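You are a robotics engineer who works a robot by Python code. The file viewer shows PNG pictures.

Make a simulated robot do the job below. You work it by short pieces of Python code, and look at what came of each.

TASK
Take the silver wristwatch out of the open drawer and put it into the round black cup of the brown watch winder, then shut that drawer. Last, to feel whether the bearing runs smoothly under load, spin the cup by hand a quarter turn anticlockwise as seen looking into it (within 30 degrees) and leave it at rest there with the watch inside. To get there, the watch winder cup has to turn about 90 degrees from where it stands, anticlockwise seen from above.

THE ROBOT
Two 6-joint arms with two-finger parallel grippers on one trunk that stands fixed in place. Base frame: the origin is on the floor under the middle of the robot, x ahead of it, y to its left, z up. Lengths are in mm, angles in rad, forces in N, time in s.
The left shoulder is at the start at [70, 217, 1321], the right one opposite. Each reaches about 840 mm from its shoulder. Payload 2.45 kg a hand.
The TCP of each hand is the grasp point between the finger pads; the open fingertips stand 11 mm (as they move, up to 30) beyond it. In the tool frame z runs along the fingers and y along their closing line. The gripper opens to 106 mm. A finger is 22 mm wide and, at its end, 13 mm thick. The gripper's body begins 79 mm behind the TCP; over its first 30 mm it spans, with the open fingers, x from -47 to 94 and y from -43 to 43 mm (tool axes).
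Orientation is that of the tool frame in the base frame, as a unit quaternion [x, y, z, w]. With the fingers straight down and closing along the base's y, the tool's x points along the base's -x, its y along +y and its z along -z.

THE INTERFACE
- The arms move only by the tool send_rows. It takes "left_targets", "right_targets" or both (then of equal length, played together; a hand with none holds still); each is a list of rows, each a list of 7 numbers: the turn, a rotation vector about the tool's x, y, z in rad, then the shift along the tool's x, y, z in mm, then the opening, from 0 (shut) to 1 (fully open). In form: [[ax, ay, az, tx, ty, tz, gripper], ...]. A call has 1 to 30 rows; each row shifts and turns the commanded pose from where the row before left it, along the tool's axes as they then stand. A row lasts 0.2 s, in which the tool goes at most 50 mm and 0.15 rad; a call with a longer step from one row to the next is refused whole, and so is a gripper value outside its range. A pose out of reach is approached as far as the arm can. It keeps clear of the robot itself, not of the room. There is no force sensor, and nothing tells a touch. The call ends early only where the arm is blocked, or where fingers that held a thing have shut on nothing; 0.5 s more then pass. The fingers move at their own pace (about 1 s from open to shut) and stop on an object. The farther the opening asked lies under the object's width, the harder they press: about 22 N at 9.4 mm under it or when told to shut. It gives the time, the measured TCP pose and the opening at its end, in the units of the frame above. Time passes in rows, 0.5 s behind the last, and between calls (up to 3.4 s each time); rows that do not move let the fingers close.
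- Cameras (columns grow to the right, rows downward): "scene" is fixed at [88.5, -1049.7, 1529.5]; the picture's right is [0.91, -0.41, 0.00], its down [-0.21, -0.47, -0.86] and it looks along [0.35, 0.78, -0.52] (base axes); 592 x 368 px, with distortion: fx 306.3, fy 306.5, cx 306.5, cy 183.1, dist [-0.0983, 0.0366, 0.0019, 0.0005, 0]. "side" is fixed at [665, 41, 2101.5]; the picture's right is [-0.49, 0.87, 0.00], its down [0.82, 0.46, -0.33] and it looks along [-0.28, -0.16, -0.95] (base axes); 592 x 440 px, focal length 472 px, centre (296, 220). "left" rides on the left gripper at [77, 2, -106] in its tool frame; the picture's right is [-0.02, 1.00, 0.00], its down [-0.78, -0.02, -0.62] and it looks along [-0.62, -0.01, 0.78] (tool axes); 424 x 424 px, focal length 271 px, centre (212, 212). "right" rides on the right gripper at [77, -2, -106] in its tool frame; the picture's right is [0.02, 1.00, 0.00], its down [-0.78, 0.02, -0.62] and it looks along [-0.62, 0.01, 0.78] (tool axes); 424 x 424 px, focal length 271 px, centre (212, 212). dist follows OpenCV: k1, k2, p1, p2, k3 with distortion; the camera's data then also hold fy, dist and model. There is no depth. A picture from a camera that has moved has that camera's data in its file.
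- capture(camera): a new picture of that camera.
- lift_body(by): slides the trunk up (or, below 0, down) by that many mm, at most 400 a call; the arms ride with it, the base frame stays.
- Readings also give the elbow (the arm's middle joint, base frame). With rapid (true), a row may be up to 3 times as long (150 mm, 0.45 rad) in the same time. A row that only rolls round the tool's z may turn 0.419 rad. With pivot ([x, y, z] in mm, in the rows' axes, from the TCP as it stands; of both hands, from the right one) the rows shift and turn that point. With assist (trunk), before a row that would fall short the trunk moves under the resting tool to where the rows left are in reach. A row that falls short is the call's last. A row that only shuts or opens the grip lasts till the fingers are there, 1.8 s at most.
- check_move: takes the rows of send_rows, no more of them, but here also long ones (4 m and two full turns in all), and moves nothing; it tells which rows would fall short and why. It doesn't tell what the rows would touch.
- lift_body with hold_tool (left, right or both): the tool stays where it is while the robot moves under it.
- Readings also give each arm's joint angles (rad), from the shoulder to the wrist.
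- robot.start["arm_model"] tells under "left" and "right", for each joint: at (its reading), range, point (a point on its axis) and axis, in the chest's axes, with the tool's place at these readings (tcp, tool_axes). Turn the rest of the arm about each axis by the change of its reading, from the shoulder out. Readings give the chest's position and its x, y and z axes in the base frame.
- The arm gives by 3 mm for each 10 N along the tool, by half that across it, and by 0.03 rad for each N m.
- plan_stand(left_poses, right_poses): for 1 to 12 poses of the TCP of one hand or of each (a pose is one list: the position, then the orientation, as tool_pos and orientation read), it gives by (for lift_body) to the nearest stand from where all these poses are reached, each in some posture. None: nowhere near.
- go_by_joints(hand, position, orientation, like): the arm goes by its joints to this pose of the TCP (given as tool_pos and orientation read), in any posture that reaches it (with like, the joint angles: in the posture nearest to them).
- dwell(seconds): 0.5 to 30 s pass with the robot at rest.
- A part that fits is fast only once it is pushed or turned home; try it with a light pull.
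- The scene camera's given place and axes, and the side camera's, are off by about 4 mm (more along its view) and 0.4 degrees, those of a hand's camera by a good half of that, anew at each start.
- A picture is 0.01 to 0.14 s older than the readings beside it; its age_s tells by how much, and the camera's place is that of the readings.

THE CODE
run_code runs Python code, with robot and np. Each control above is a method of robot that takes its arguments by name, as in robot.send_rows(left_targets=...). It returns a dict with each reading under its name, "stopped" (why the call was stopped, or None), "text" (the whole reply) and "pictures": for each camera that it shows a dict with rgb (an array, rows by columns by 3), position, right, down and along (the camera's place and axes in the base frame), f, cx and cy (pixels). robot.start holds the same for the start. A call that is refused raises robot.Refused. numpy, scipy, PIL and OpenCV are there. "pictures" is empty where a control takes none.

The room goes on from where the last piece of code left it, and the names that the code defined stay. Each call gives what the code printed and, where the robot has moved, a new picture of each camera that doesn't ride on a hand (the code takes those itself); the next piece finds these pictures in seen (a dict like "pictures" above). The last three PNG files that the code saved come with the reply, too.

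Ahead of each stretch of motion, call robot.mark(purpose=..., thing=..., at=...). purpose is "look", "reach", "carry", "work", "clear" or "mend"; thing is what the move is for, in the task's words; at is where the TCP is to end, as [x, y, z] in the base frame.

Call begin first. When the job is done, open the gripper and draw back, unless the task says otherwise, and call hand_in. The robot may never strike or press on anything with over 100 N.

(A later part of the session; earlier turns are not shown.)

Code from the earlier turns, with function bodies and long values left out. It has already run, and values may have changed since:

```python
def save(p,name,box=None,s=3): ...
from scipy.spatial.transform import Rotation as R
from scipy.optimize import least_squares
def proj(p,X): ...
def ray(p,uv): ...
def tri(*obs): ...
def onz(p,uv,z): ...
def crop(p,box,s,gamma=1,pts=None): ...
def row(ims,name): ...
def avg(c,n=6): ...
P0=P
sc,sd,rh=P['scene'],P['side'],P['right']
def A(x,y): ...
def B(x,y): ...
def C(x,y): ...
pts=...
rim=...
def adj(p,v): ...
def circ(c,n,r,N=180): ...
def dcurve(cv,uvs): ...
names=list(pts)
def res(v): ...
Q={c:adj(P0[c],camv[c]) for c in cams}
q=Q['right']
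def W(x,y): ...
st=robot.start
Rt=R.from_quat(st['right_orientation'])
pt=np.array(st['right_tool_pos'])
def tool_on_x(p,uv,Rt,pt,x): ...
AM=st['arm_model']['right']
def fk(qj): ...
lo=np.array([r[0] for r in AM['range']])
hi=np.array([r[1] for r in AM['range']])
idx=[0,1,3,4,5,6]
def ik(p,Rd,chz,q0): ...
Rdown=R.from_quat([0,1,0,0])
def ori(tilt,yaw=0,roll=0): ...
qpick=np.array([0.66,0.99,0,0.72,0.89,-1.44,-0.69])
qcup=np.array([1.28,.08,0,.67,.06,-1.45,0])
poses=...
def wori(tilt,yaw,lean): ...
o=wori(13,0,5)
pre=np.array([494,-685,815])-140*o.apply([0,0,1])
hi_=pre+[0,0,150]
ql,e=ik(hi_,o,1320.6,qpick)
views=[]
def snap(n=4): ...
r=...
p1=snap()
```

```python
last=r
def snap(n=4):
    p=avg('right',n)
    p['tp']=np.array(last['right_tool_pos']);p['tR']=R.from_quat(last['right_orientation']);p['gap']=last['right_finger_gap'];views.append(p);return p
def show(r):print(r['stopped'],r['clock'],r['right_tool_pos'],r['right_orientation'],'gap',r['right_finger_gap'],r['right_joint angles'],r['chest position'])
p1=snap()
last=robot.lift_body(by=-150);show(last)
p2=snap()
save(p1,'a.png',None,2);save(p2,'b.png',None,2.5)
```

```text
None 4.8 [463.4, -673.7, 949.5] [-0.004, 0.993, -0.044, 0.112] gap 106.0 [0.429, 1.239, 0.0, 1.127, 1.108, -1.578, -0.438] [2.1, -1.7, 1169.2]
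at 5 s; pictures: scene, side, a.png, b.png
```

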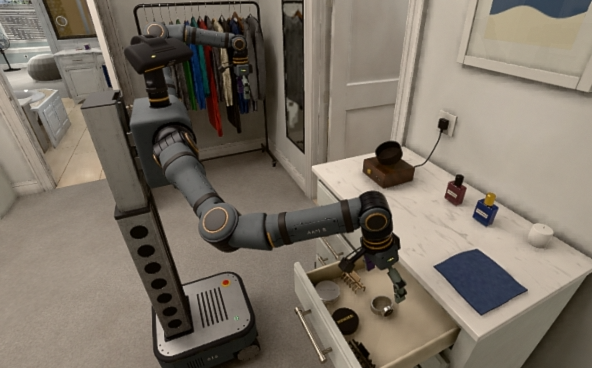

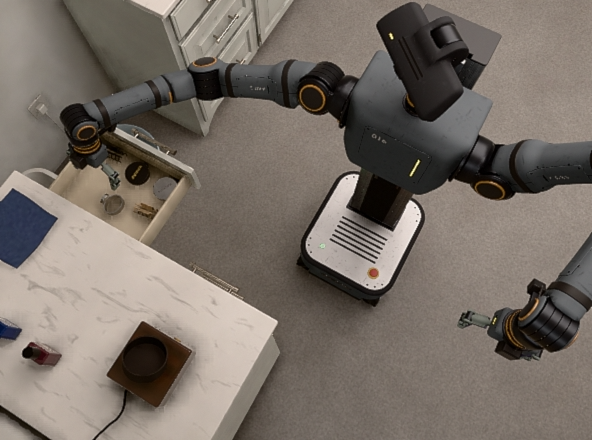

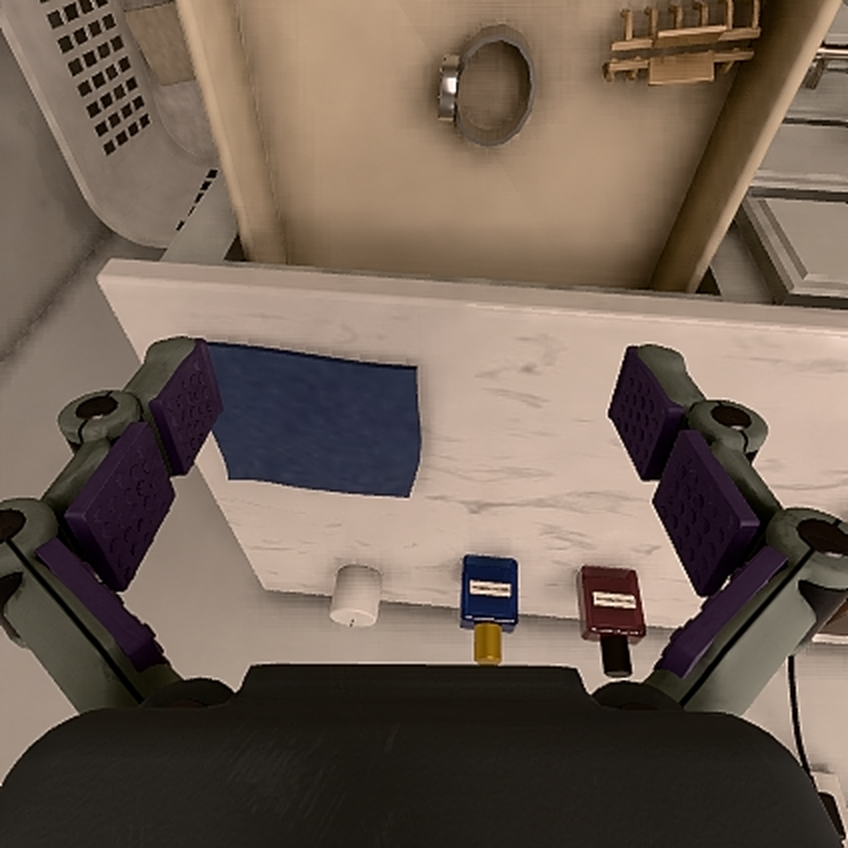

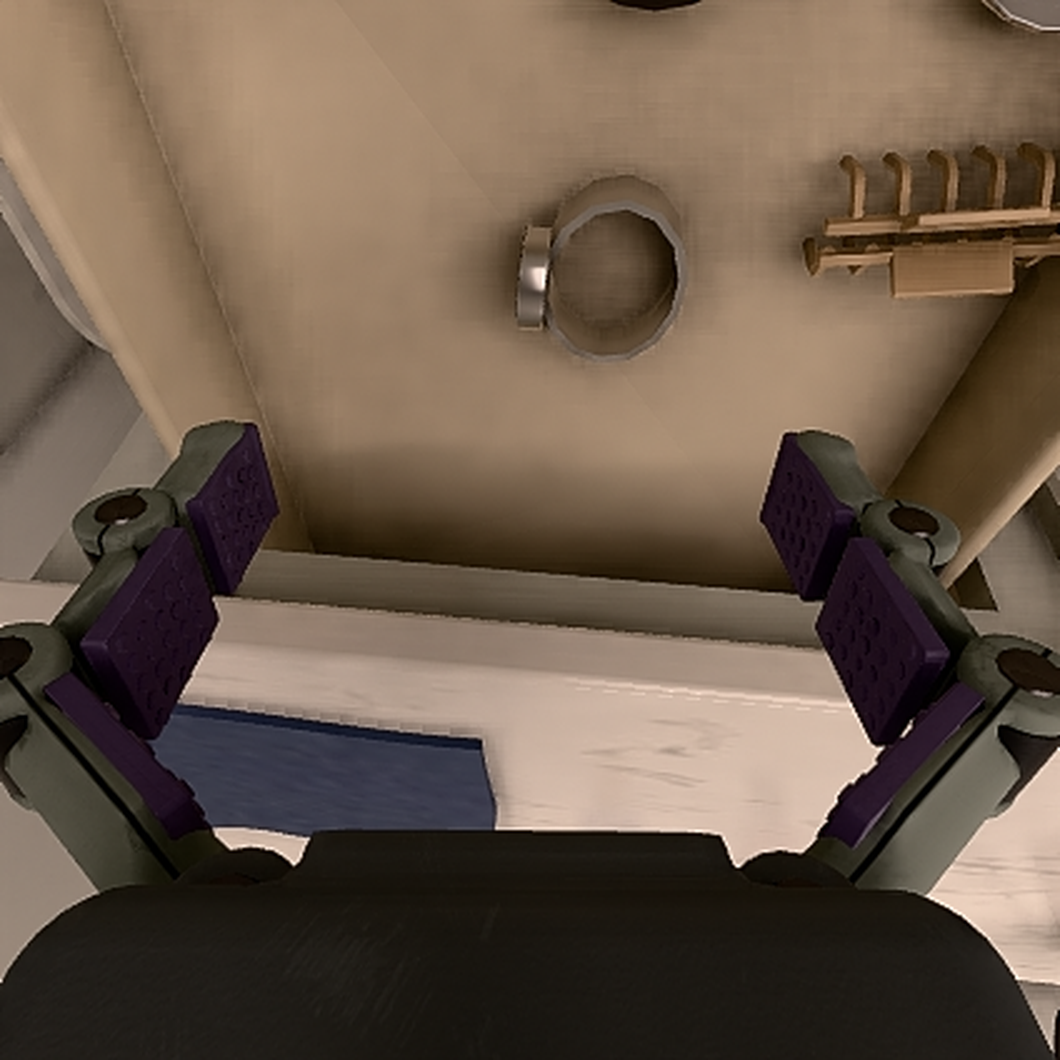

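```python
row([crop(p1,(205,5,280,80),10),crop(p2,(195,62,285,152),10)],'a.png')
row([crop(sc,(280,240,470,368),7)],'b.png')
```

```text
at 5 s; pictures: a.png, b.png
```

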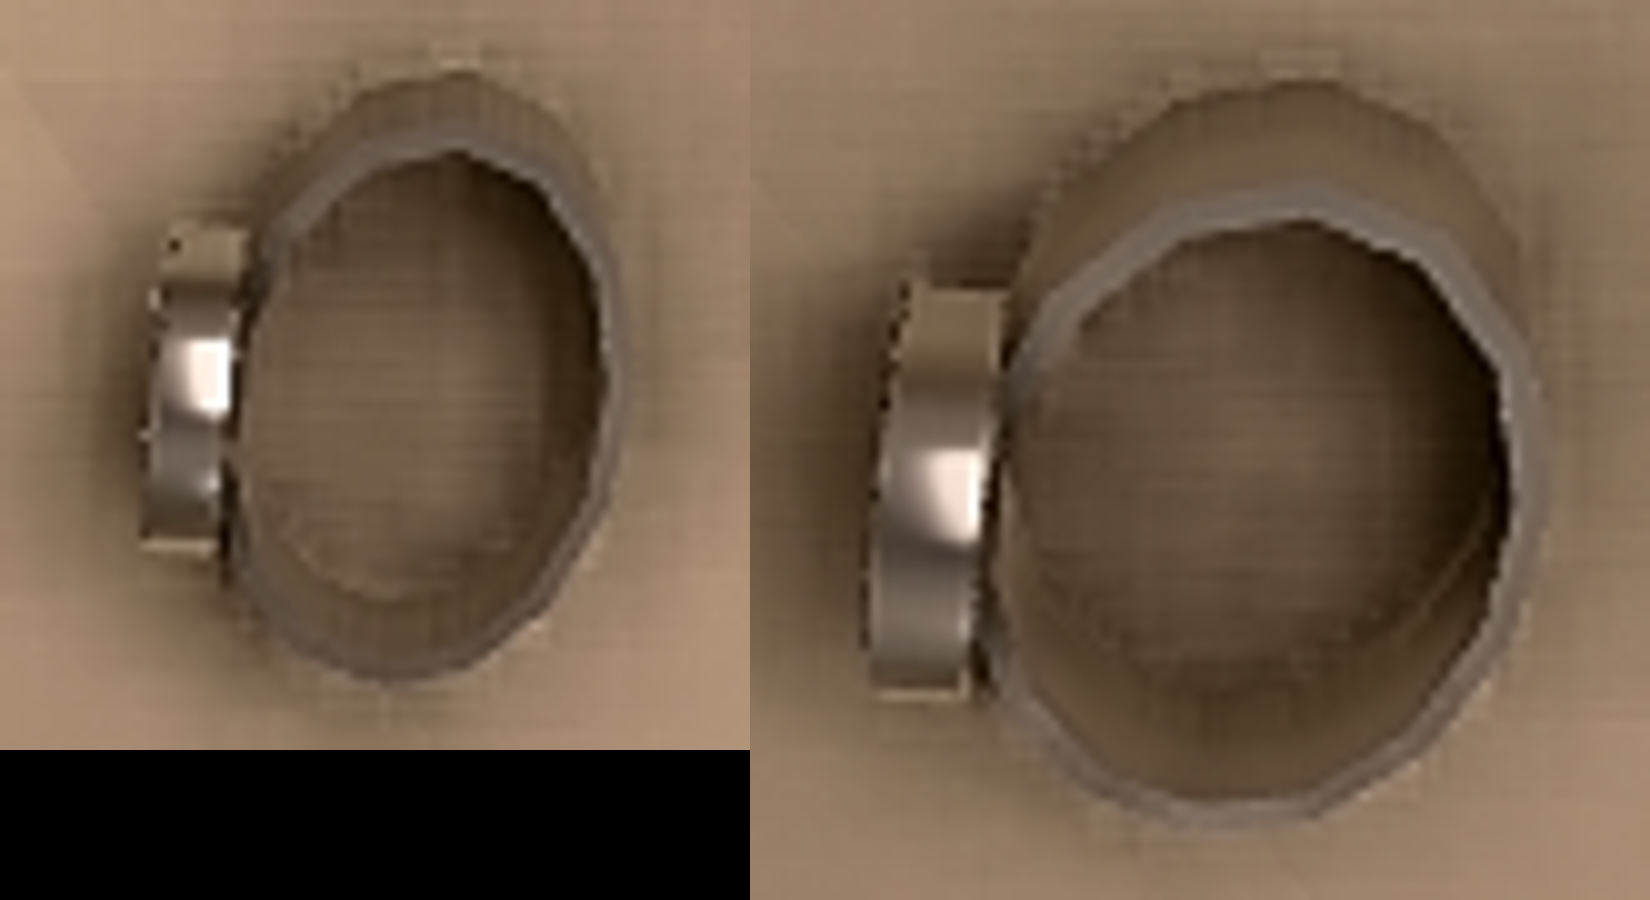

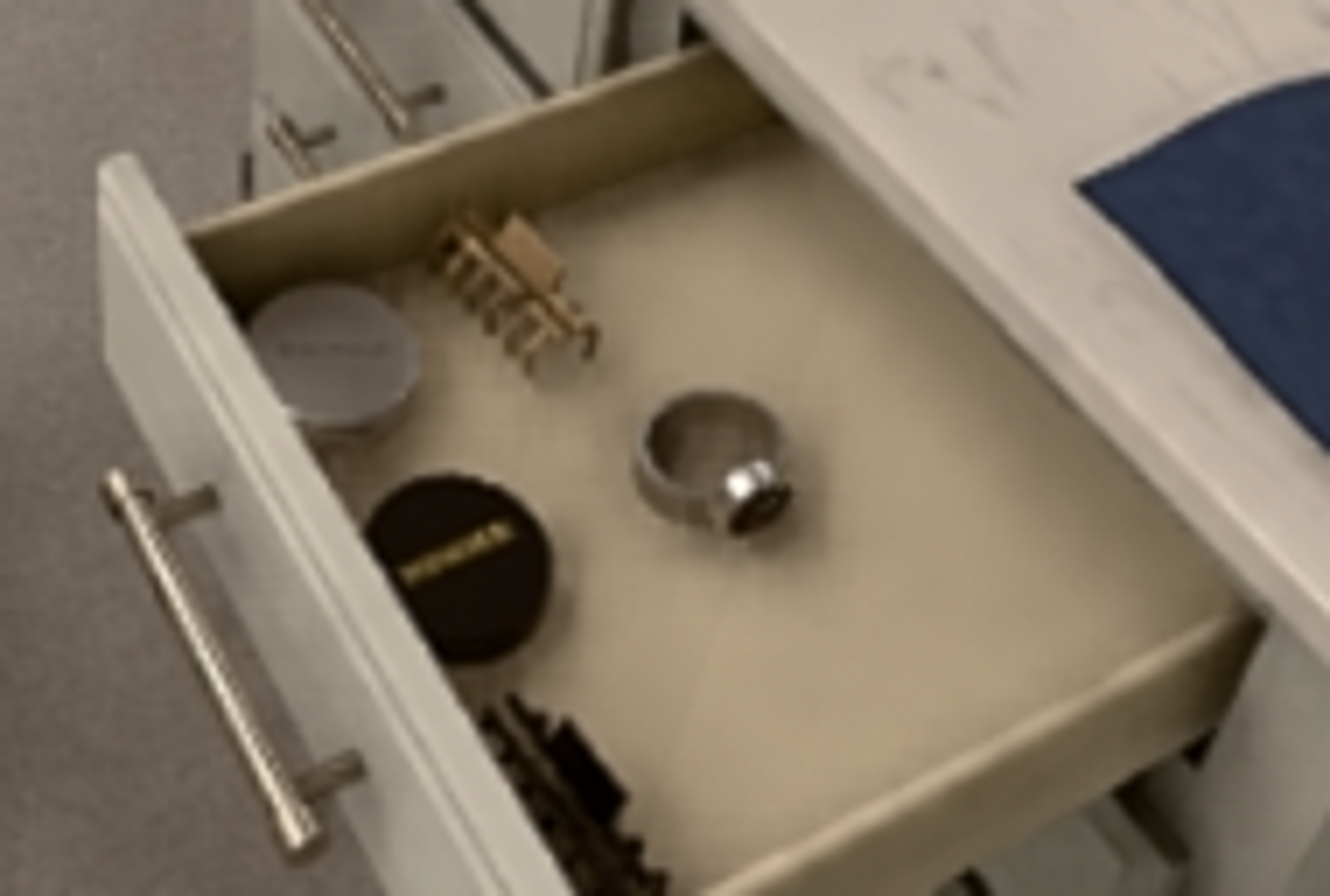

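```python
def adjh(p,v):
    Rt=p['tR'];return adj(p,np.r_[Rt.apply(v[:3]),Rt.apply(v[3:6])])
def D(x,y):return (x/2.5,y/2.5)
HV={'right':rh,'p1':p1,'p2':p2}
pts['cl1'].update(p1=C(417,367),p2=D(483,739));pts['cl3'].update(p1=C(410,497));pts['topR'].update(p1=C(97,279));pts['redcap'].update(p1=C(620,671))
pts['cl4']={'scene':A(991,680),'p1':C(229,479)}
pts['clip1']={'p1':C(649,84),'p2':D(893,297)};pts['clip2']={'p1':C(714,82),'p2':D(1013,292),'scene':(280+517/7,240+213/7)}
pts.pop('watch',None)
def E1(x,y):return (205+x/10,5+y/10)
def E2(x,y):return (195+(x-750)/10,62+y/10)
ring={'p1':[E1(*a) for a in [(280,240),(365,160),(455,138),(540,172),(605,265),(618,380),(598,500),(545,595),(470,655),(390,672),(305,640),(245,565)]],
'p2':[E2(*a) for a in [(1060,320),(1170,222),(1305,200),(1430,243),(1510,360),(1530,490),(1505,630),(1420,750),(1315,808),(1200,815),(1090,775),(1005,675)]],
'right':[W(*a) for a in [(1235,115),(1300,140),(1360,225),(1375,300),(1345,375),(1285,400),(1215,370),(1160,300),(1155,175)]],
'scene':[(355+x/10,280+y/10) for x,y in [(168,240),(195,185),(265,160),(335,180),(365,225),(200,295),(250,312)]],
'side':[(88+(x-500)/10,180+y/10) for x,y in [(785,150),(835,190),(830,250),(780,315),(715,335),(672,295),(675,235),(725,172)]]}
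ringbot={'p2':[E2(*a) for a in [(1060,185),(1170,108),(1310,82),(1440,122)]],'p1':[E1(*a) for a in [(370,92),(460,72),(545,112)]]}
casepts={'p1':[E1(168,228),E1(250,230),E1(140,550),E1(218,552)],'p2':[E2(910,287),E2(1008,290),E2(870,698),E2(968,698)]}
fing=[(C(205,340),11,-1),(C(222,408),-11,-1),(C(628,347),11,1),(C(609,412),-11,1)]
def getcams(v):
    Q={c:adj(P0[c],v[6*i:6*i+6]) for i,c in [(0,'scene'),(1,'side'),(3,'left')]}
    for k,p in HV.items():Q[k]=adjh(p,v[12:18])
    return Q
def wmodel(w):
    Rw=R.from_euler('z',w[3],degrees=True)*R.from_euler('x',-w[4],degrees=True)*R.from_euler('y',w[5],degrees=True);return lambda X:Rw.apply(X)+w[:3],Rw
tt=np.linspace(0,2*np.pi,90,endpoint=False)
def ell(a,b,z):return np.c_[a*np.cos(tt),b*np.sin(tt),z+0*tt]
def res(v):
    Q=getcams(v);r=[]
    for i in range(4):
        k=1 if i<2 else .6
        r+=list(v[6*i:6*i+3]/(3.5*k))+list(v[6*i+3:6*i+6]/(0.006*k))
    cc=v[24:27];n=np.array([v[27],v[28],1]);rad=v[29]
    for c in rim:r+=list(dcurve(proj(Q[c],circ(cc,n,rad)),np.array(rim[c]))/.8)
    w=v[30:42];T,Rw=wmodel(w) # centre,yaw,lean,pitch,a,b,halfwidth,ycaseback,ydial,rcase
    for c in ring:r+=list(dcurve(proj(Q[c],T(ell(w[6],w[7],w[8]))),np.array(ring[c]))/.8)
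    for c in ringbot:r+=list(dcurve(proj(Q[c],T(ell(w[6]+1.5,w[7]+1.5,-w[8]))),np.array(ringbot[c]))/.8)
    for c in casepts:
        d=Rw.inv().apply(T([0,w[9],0])-Q[c]['position']);e=np.array([-d[2],0,d[0]]);e/=np.linalg.norm(e)
        M=[-e*w[11]+[0,w[10],0],-e*w[11]+[0,w[9],0],e*w[11]+[0,w[10],0],e*w[11]+[0,w[9],0]]
        r+=list(((proj(Q[c],T(np.array(M)))-casepts[c])/.7).ravel())
    r+=list((proj(Q['scene'],T([0,w[10],0]))[0]-(388.3,312.6))/.7)
    for uv,x,sg in fing:r+=list((proj(Q['right'],pt+Rt.apply([x,sg*52.3,11.5]))[0]-uv)/[1,2.5])
    X=v[42:].reshape(-1,3)
    for j,nm in enumerate(names):
        for c,uv in pts[nm].items():r+=list((proj(Q[c],X[j])[0]-uv)/.8)
    zs=np.array([X[names.index(n)][2] for n in['topL','topR','w_bfr']]);r+=list((zs-zs.mean())/1.5)
    return np.array(r)
names=list(pts);Q=getcams(np.zeros(24))
X0=[tri(*[(Q[c],uv) for c,uv in pts[n].items()])[0] for n in names]
v0=np.r_[np.zeros(24),770,-263,1055,-.5,0,45,495,-656,808,0,5,0,30,23,9,-25,-34,17,np.ravel(X0)]
s=least_squares(res,v0,x_scale='jac',loss='soft_l1',f_scale=2);v=s.x
print(s.cost);print(v[:24].reshape(4,6))
n=np.array([v[27],v[28],1]);n/=np.linalg.norm(n);print('cup',v[24:27],n,np.degrees(np.arccos(n[2])),v[29]);print('watch',v[30:42])
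for nm,x in zip(names,v[42:].reshape(-1,3)):print(nm,x.round(1))
V=v.copy();Q=getcams(V);w=V[30:42];T,Rw=wmodel(w)
def wpts(w):
    return np.r_[ell(w[6],w[7],w[8])[::2],ell(w[6],w[7],-w[8])[::3],np.c_[w[11]*np.cos(tt),w[10]+0*tt,w[11]*np.sin(tt)][::3],np.c_[w[11]*np.cos(tt),w[9]+0*tt,w[11]*np.sin(tt)][::3]]
pp=T(wpts(w));print('lowest',pp[:,2].min(),T([0,w[7]+1.5,-w[8]]),T([0,w[9],-w[11]]))
row([crop(Q['scene'],(355,280,405,330),10,1,pp),crop(Q['p1'],(205,5,280,80),7,1,pp),crop(Q['p2'],(195,62,285,152),6,1,pp)],'a.png')
```

```text
52.83347585118666
[[ 2.444 -0.502 -1.72  -0.007  0.002 -0.   ]
 [-1.215  0.605 -4.132  0.004  0.002  0.005]
 [ 0.839  2.623 -1.094 -0.002 -0.001 -0.001]
 [ 1.137 -1.102  1.504 -0.004 -0.003  0.001]]
cup [ 770.741 -259.773 1056.234] [-0.477  0.025  0.879] 28.517025423371557 44.80136346406313
watch [ 495.966 -653.349  814.311    0.942    2.628    1.214   30.372   23.706    7.321  -22.906  -31.967   16.966]
w_tfr [ 718.4 -326.5  998.2]
w_tbr [ 852.4 -325.8  997.6]
w_tfl [ 718.4 -191.5  996. ]
knob [ 713.5 -240.   968.8]
w_bfr [ 725.5 -324.2  936. ]
powder [ 380.4 -654.   820.3]
grey [ 380.9 -551.7  820.4]
cl1 [ 614.7 -686.9  939.6]
cl2 [ 606.6 -843.5  942.8]
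cl3 [ 768.6 -691.1  945.5]
dfl [ 319.1 -479.4  890.1]
topL [561.9 -62.  933.7]
topR [ 565.1 -876.9  936.1]
redcap [ 892.3 -487.7 1037. ]
hL [ 274.2 -580.2  835.5]
hR [ 276.2 -736.3  835.4]
cl4 [ 763.5 -847.6  947.2]
clip1 [ 478.2 -569.9  843.1]
clip2 [ 476.8 -533.9  838.6]
lowest 798.4727024353625 [ 495.402 -628.511  805.844] [ 495.996 -677.011  798.417]
at 5 s; pictures: a.png
```

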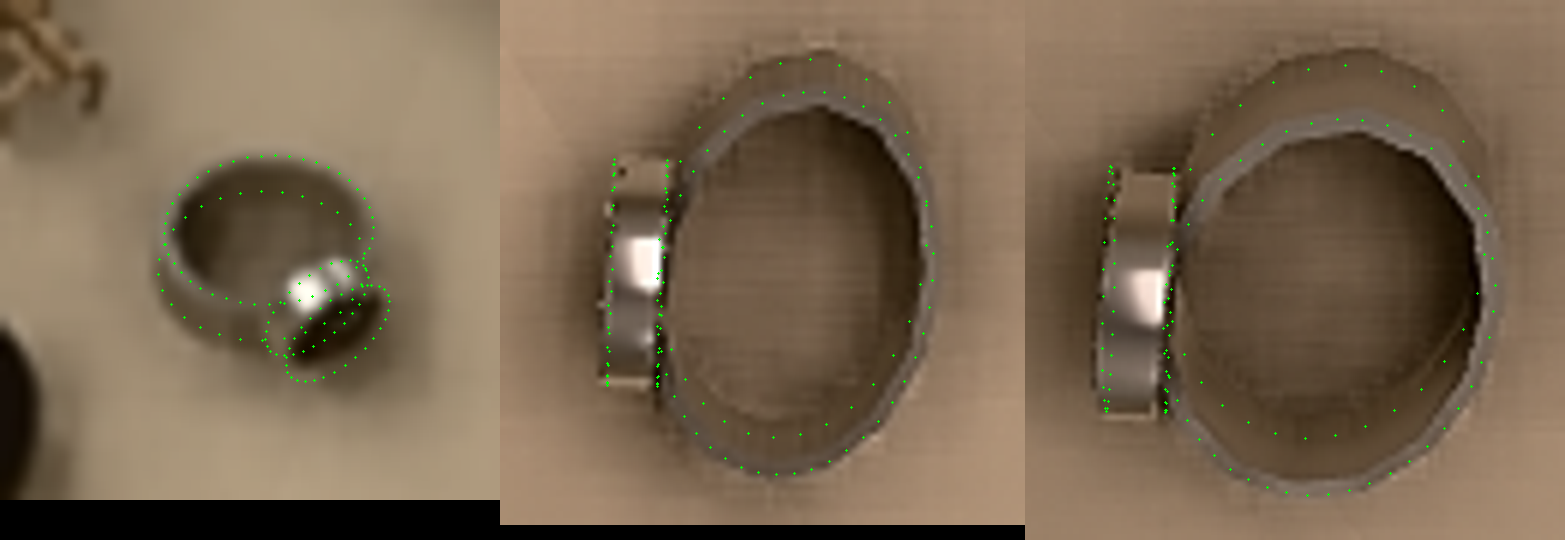

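```python
ringin={'p2':[E2(*a) for a in [(1485,515),(1440,590),(1390,640),(1300,680),(1200,688),(1110,655)]],'p1':[E1(*a) for a in [(330,580),(400,598),(510,548),(290,545)]]}
def casem(w,y):return np.c_[w[13]+w[11]*np.cos(tt),y+0*tt,w[12]+w[11]*np.sin(tt)]
dialsc=[(355+x/10,280+y/10) for x,y in [(288,350),(305,315),(345,292),(378,292),(372,325),(340,355),(305,365)]]
def resw(w):
    T,Rw=wmodel(w);r=[]
    for c in ring:r+=list(dcurve(proj(Q[c],T(ell(w[6],w[7],w[8]))),np.array(ring[c]))/.8)
    for c in ringbot:r+=list(dcurve(proj(Q[c],T(ell(w[6]+1.5,w[7]+1.5,-w[8]))),np.array(ringbot[c]))/.8)
    for c in ringin:r+=list(dcurve(proj(Q[c],T(ell(w[6]-1.5,w[7]-1.5,-w[8]))),np.array(ringin[c]))/.8)
    for c in casepts:
        d=Rw.inv().apply(T([0,w[9],0])-Q[c]['position']);e=np.array([-d[2],0,d[0]]);e/=np.linalg.norm(e)
        M=np.array([-e*w[11]+[0,w[10],0],-e*w[11]+[0,w[9],0],e*w[11]+[0,w[10],0],e*w[11]+[0,w[9],0]])+[w[13],0,w[12]]
        r+=list(((proj(Q[c],T(M))-casepts[c])/.5).ravel())
    r+=list(dcurve(proj(Q['scene'],T(casem(np.r_[w[:11],w[11]-2,w[12:]],w[10]))),np.array(dialsc))/1)
    return np.array(r)
s=least_squares(resw,np.r_[V[30:42],5,0]);w=s.x;print(s.cost,w)
T,Rw=wmodel(w)
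def wpts(w):return np.r_[ell(w[6],w[7],w[8])[::2],ell(w[6],w[7],-w[8])[::3],casem(w,w[9])[::3],casem(w,w[10])[::3]]
pp=T(wpts(w));print('lowest',T([0,w[7]+1.5,-w[8]]),T([0,w[9],w[12]-w[11]]),'dial',T([w[13],w[10],w[12]]),'inner',T([0,-w[7]+1.5,0]))
row([crop(Q['scene'],(355,280,405,330),10,1,pp),crop(Q['p1'],(205,5,280,80),7,1,pp),crop(Q['p2'],(195,62,285,152),6,1,pp)],'a.png')
```

```text
10.380721818876486 [ 496.51  -653.066  811.186   -1.674   -0.676   -1.012   29.466   24.018    9.294  -23.066  -32.019   16.853    8.709   -0.489]
lowest [ 497.423 -627.456  802.195] [ 495.983 -676.029  802.771] dial [ 494.93  -685.154  819.507] inner [ 495.852 -675.573  810.92 ]
at 5 s; pictures: a.png
```

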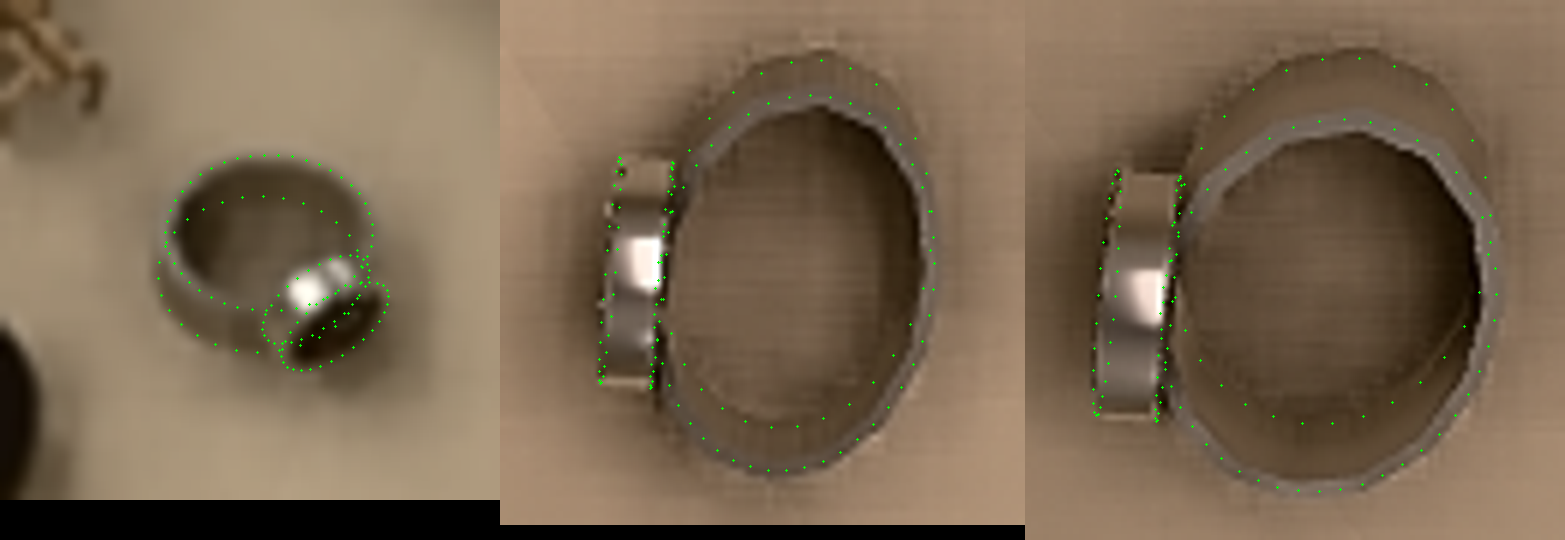

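```python
from scipy.spatial.transform import Slerp
from scipy.ndimage import gaussian_filter1d
def cur():return np.array(last['right_tool_pos']),R.from_quat(last['right_orientation'])
G=1.0
def plan(wps,vmax=35,wmax=.11,blend=25,n=None,start=None):
    # wps: (pos, rot, opening); rounded corners, eased ends
    p0,R0=start or cur()
    ps=np.array([p0]+[a[0] for a in wps],float);Rs=R.concatenate([R0]+[a[1] for a in wps]);gs=[G]+[a[2] for a in wps]
    cost=[max(np.linalg.norm(ps[i+1]-ps[i])/vmax,(Rs[i].inv()*Rs[i+1]).magnitude()/wmax,1e-3) for i in range(len(wps))]
    u=np.r_[0,np.cumsum(cost)];N=600;uu=np.linspace(0,u[-1],N)
    Z=np.c_[np.stack([np.interp(uu,u,ps[:,k]) for k in range(3)],1),(R0.inv()*Slerp(u,Rs)(np.clip(uu,0,u[-1]))).as_rotvec()]
    if len(wps)>1 and blend:
        Zp=np.r_[2*Z[0]-Z[:0:-1],Z,2*Z[-1]-Z[-2::-1]];Z=gaussian_filter1d(Zp,blend/vmax/u[-1]*N,axis=0)[N-1:2*N-1]
    n=n or int(np.ceil(u[-1]))+2
    sp=np.minimum(1,np.minimum(np.arange(1,n+1),np.arange(n,0,-1))/3.);s=np.cumsum(sp)/sp.sum()*u[-1]
    rows=[];pp,Rp=p0,R0;path=[]
    for x in s:
        z=np.array([np.interp(x,uu,Z[:,k]) for k in range(6)]);Rn=R0*R.from_rotvec(z[3:])
        rows.append([float(a) for a in np.r_[(Rp.inv()*Rn).as_rotvec(),Rp.inv().apply(z[:3]-pp),np.interp(x,u,gs)]]);pp,Rp=z[:3],Rn;path.append((pp,Rn))
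    return rows,path
def send(rows,**k):
    global last,G
    last=robot.send_rows(right_targets=rows,**k);G=rows[-1][6];show(last);return last
og=wori(13,-1.5,0);zg=og.apply([0,0,1])
tip=np.array([497.0,-679.5,809]);grasp=tip-30*zg
rows,path=plan([(grasp-45*zg,og,30/106)],vmax=20)
print(len(rows),robot.check_move(right_targets=rows+[[0,0,0,0,0,48,.28]])['text'])
robot.mark(purpose='reach',thing='silver wristwatch',at=[float(x) for x in grasp])
send(rows);print(grasp-45*zg)
p3=snap();q3=adjh(p3,V[12:18])
row([crop(q3,(110,70,330,290),5,1,pp)],'a.png')
```

```text
6 every row is in reach
None 7.5 [479.5, -679.9, 882.5] [0.013, 0.993, -0.001, 0.113] gap 30.5 [0.592, 1.054, 0.0, 0.864, 0.946, -1.536, -0.576] [2.4, -1.8, 1169.2]
[ 480.134 -679.058  882.078]
at 8 s; pictures: scene, side, a.png
```

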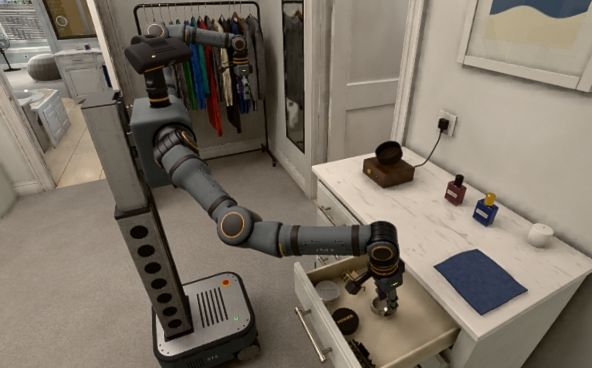

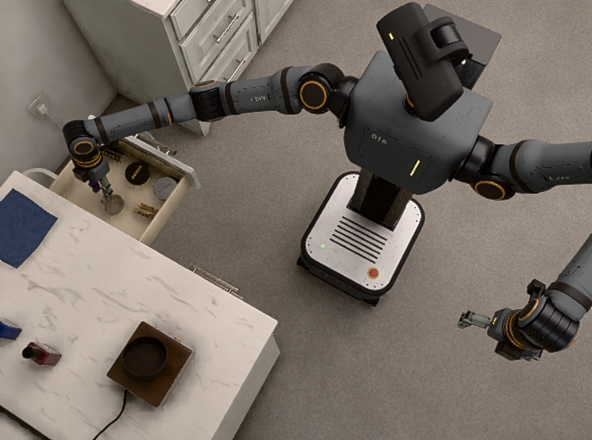

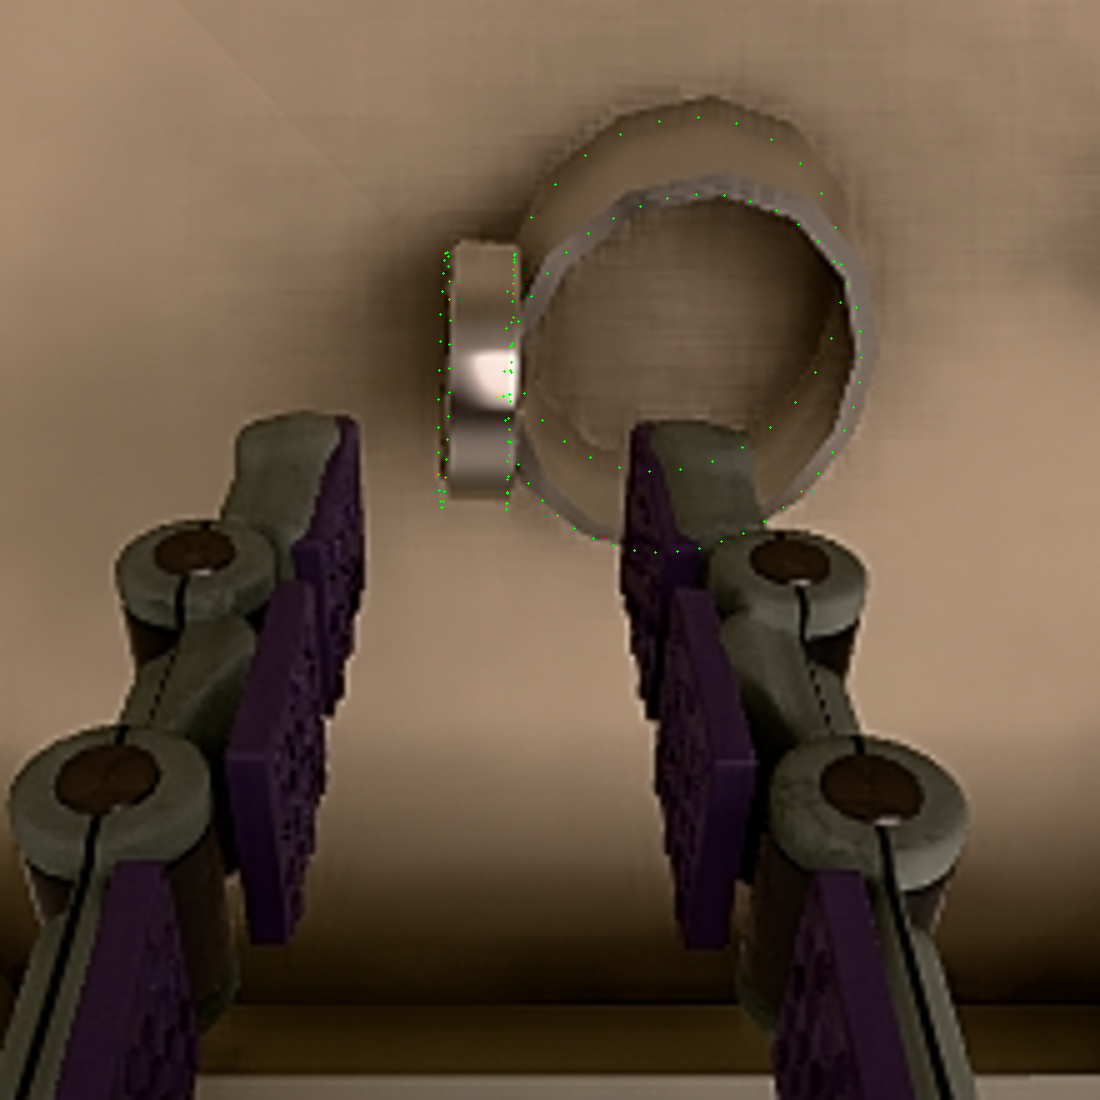

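```python
def F(x,y):return (110+x/5,70+y/5)
for uv,x in [(F(357,420),11),(F(635,426),11),(F(325,545),11),(F(665,550),11),(F(237,435),9),(F(750,440),9),(F(117,572),13),(F(866,580),13),(F(10,800),13)]:print(tool_on_x(q3,uv,p3['tR'],p3['tp'],x))
Q['p3']=q3
ring['p3']=[F(*a) for a in [(560,262),(630,203),(715,186),(800,207),(855,272),(868,350),(848,430),(790,500),(600,535),(540,485)]]
ringbot['p3']=[F(*a) for a in [(560,168),(630,112),(712,97),(790,125)]]
casepts['p3']=[F(450,241),F(520,243),F(443,498),F(515,499)]
s=least_squares(resw,w);w=s.x;print(s.cost,w);T,Rw=wmodel(w)
print('lowest',T([0,w[7]+1.5,-w[8]]),T([0,w[9],w[12]-w[11]]),'dial',T([w[13],w[10],w[12]]),'inner',T([0,-w[7]+1.5,0]))
```

```text
[ 11.  -13.2  29.4]
[11.  17.4 29.3]
[ 11.  -14.    3.4]
[11.  18.4  3.7]
[  9.  -26.5  29.1]
[ 9.  30.5 30.5]
[ 13.  -31.4  -5. ]
[13.  35.7 -3.9]
[ 13.  -32.3 -35. ]
38.01419221223826 [ 496.711 -652.607  810.037   -1.978   -0.193   -2.307   29.504   23.972    9.636  -23.149  -32.562   17.14     6.096    0.969]
lowest [ 497.979 -627.131  800.495] [ 496.358 -675.72   798.925] dial [ 496.309 -685.195  816.058] inner [ 495.936 -675.065  809.962]
at 8 s; pictures: none, as the robot has not moved
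```

```python
tip=np.array([498.0,-680.5,808.5]);grasp=tip-29.5*zg
rows,path=plan([(grasp,og,30/106)],vmax=20)
robot.mark(purpose='reach',thing='silver wristwatch',at=[float(x) for x in grasp])
send(rows+[[0,0,0,0,0,0,30/106],[0,0,0,0,0,0,0.0]]);print(grasp)
p4=snap();q4=adjh(p4,V[12:18]);pp=T(wpts(w))
row([crop(q4,(110,70,330,290),5,1,pp)],'a.png')
```

```text
None 9.8 [490.5, -680.9, 845.5] [0.013, 0.993, -0.009, 0.118] gap 18.9 [0.653, 0.969, 0.0, 0.733, 0.846, -1.443, -0.639] [1.9, 0.7, 1171.4]
[ 491.366 -680.326  837.244]
at 10 s; pictures: scene, side, a.png
```

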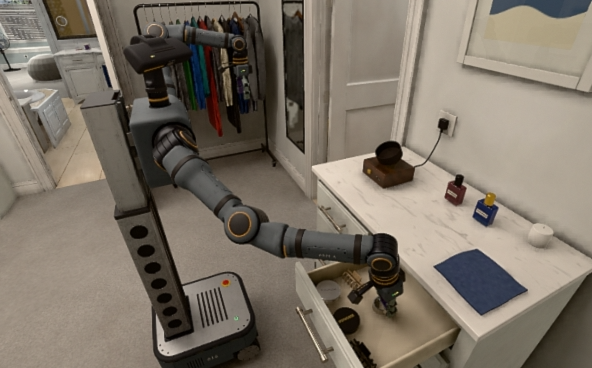

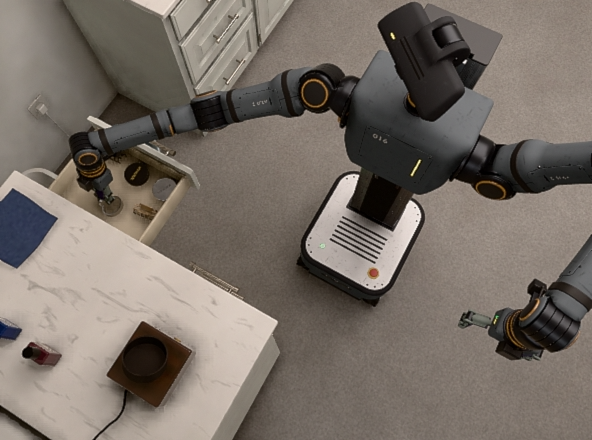

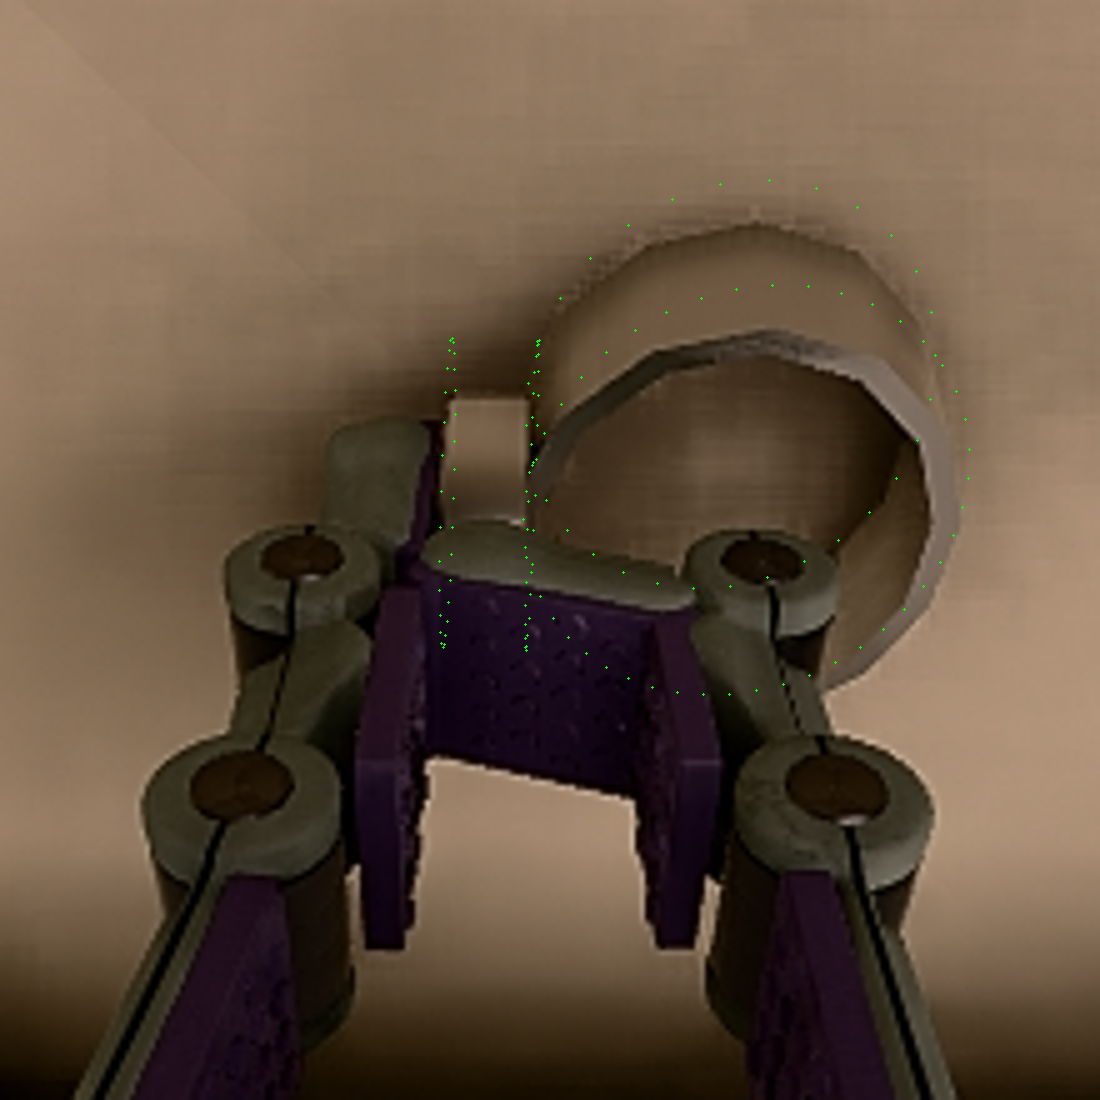

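```python
print(np.array(rows));print(last['text'])
sc2=avg('scene');sd2=avg('side')
row([crop(sc,(280,240,470,368),4),crop(sc2,(280,240,470,368),4)],'a.png')
row([crop(sd,(60,105,210,250),5),crop(sd2,(60,105,210,250),5)],'b.png')
row([crop(q4,(0,0,424,424),2.5,.7)],'c.png')
```

```text
[[ 0.    -0.    -0.    -0.156 -0.018  5.196  0.283]
 [ 0.    -0.    -0.    -0.311 -0.034 10.393  0.283]
 [ 0.    -0.    -0.    -0.466 -0.048 15.589  0.283]
 [ 0.    -0.    -0.    -0.31  -0.029 10.393  0.283]
 [ 0.    -0.    -0.    -0.154 -0.013  5.196  0.283]]
clock: 9.8
left_tool_pos: [400.9, 336.7, 1160.0]
left_orientation: [0.0, 1.0, 0.0, 0.0]
left_finger_gap: 105.9
left_joint angles: [0.07, 2.557, 0.0, 1.909, 2.543, -1.36, 0.188]
left_elbow: [82.1, 382.7, 1419.0]
right_tool_pos: [490.5, -680.9, 845.5]
right_orientation: [0.013, 0.993, -0.009, 0.118]
right_finger_gap: 18.9
right_joint angles: [0.653, 0.969, 0.0, 0.733, 0.846, -1.443, -0.639]
right_elbow: [192.4, -461.6, 1055.3]
right joints allow a turn about the tool's z of: [3.665, -2.269]
trunk travel left (down, up): [-644.0, 296.0]
chest position: [1.9, 0.7, 1171.4]
chest axes: [[1.0, -0.0001, -0.0008], [0.0001, 1.0, -0.0004], [0.0008, 0.0004, 1.0]]
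at 10 s; pictures: a.png, b.png, c.png
```

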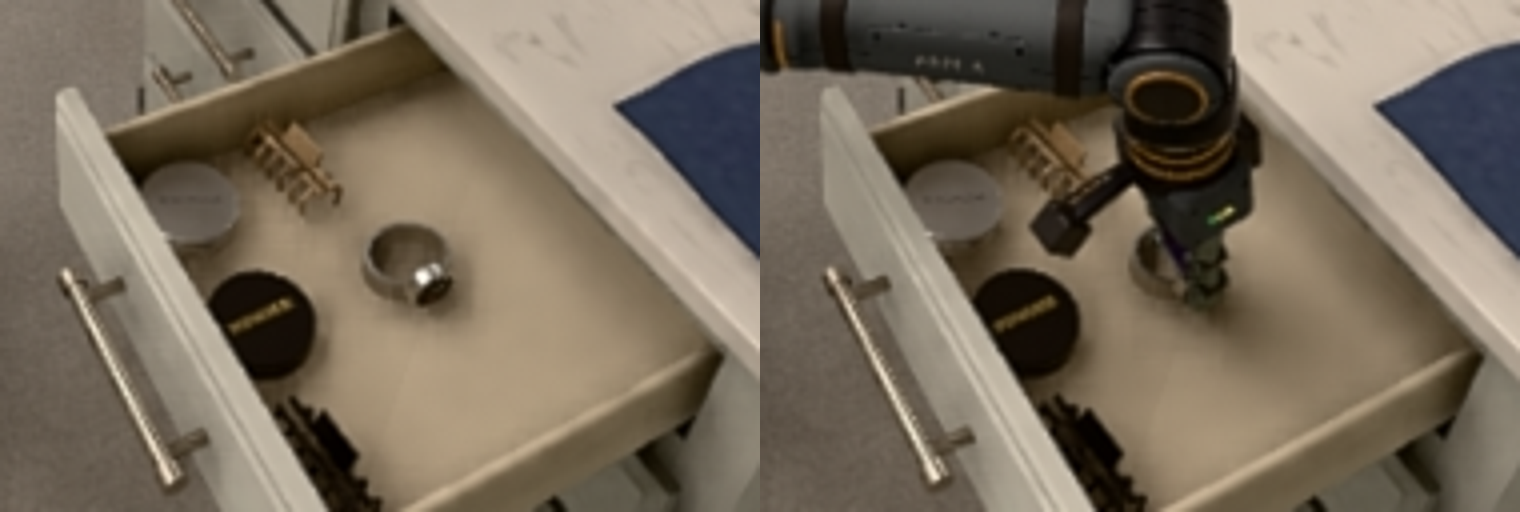

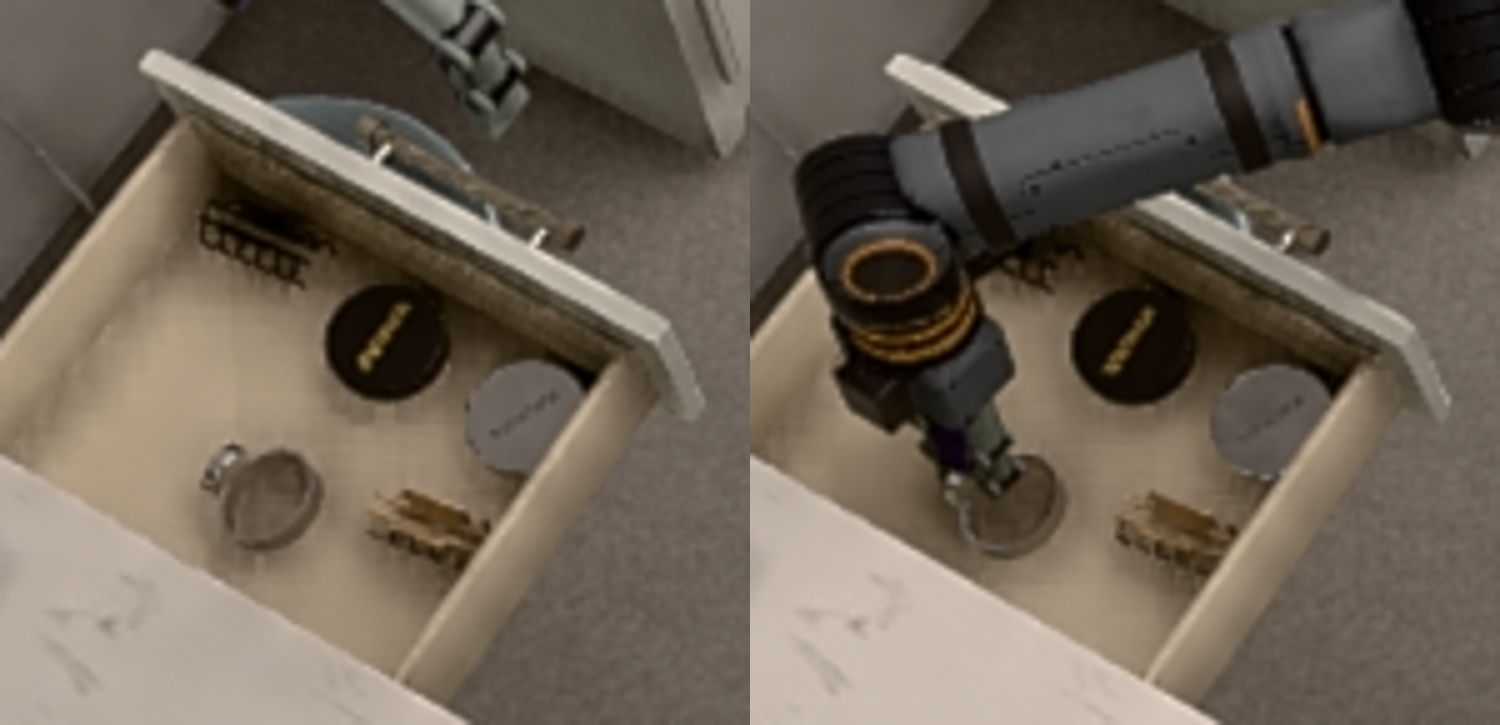

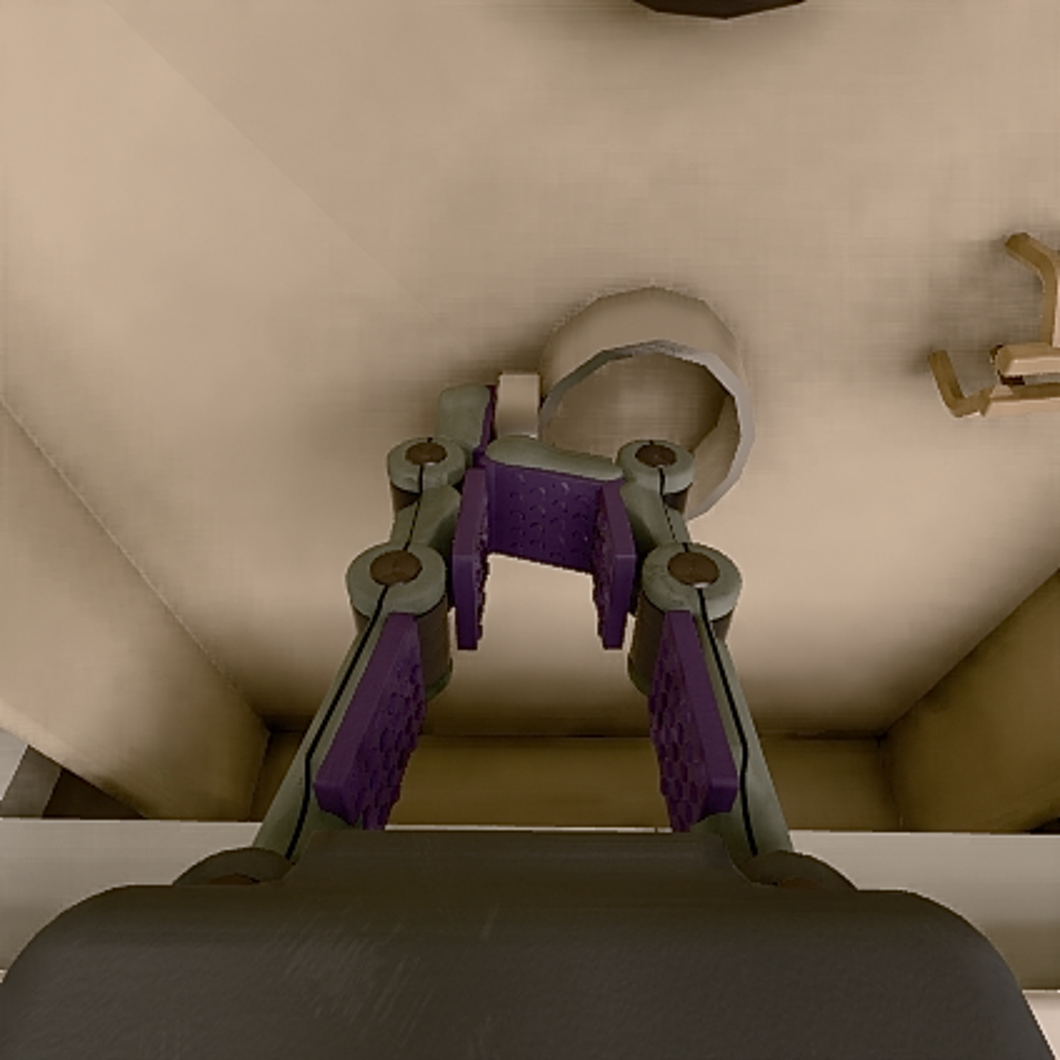

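```python
print('clip end',tri((Q['p2'],D(805,255)),(Q['p1'],C(603,70)),(Q['scene'],(280+595/7,240+340/7))))
og=wori(9,-2,0);zg=og.apply([0,0,1]);p0,R0=cur()
tip=np.array([506,-656.5,811.]);over=tip-(26+34)*zg
rows,path=plan([(p0+[-5,1,24],R0,55/106),(over,og,74/106)],vmax=14,blend=6)
print(np.array(rows),over)
robot.mark(purpose='mend',thing='silver wristwatch',at=[float(x) for x in over])
send(rows)
p5=snap();q5=adjh(p5,V[12:18]);Q['p5']=q5
row([crop(q5,(90,70,330,290),5,.8,pp+[10,0,0])],'a.png')
```

```text
clip end (array([ 480.1, -592. ,  820.5]), [array([0.2, 1.3]), array([-0.4,  0.2]), array([-0.3,  0.3])])
[[-0.     0.     0.    -0.129  0.087 -4.226  0.089]
 [-0.     0.     0.    -0.277  0.223 -8.396  0.268]
 [-0.001  0.008  0.001 -1.407  2.756 -9.75   0.525]
 [-0.005  0.033  0.004 -4.296  9.86  -1.439  0.611]
 [-0.004  0.026  0.003 -3.33   7.741  0.329  0.669]
 [-0.002  0.013  0.002 -1.662  3.886  0.151  0.698]] [ 496.62  -656.172  870.261]
None 11.5 [497.6, -654.0, 863.4] [0.015, 0.997, 0.006, 0.074] gap 74.4 [0.716, 0.932, 0.0, 0.784, 0.754, -1.597, -0.574] [2.8, -0.6, 1170.3]
at 12 s; pictures: scene, side, a.png
```

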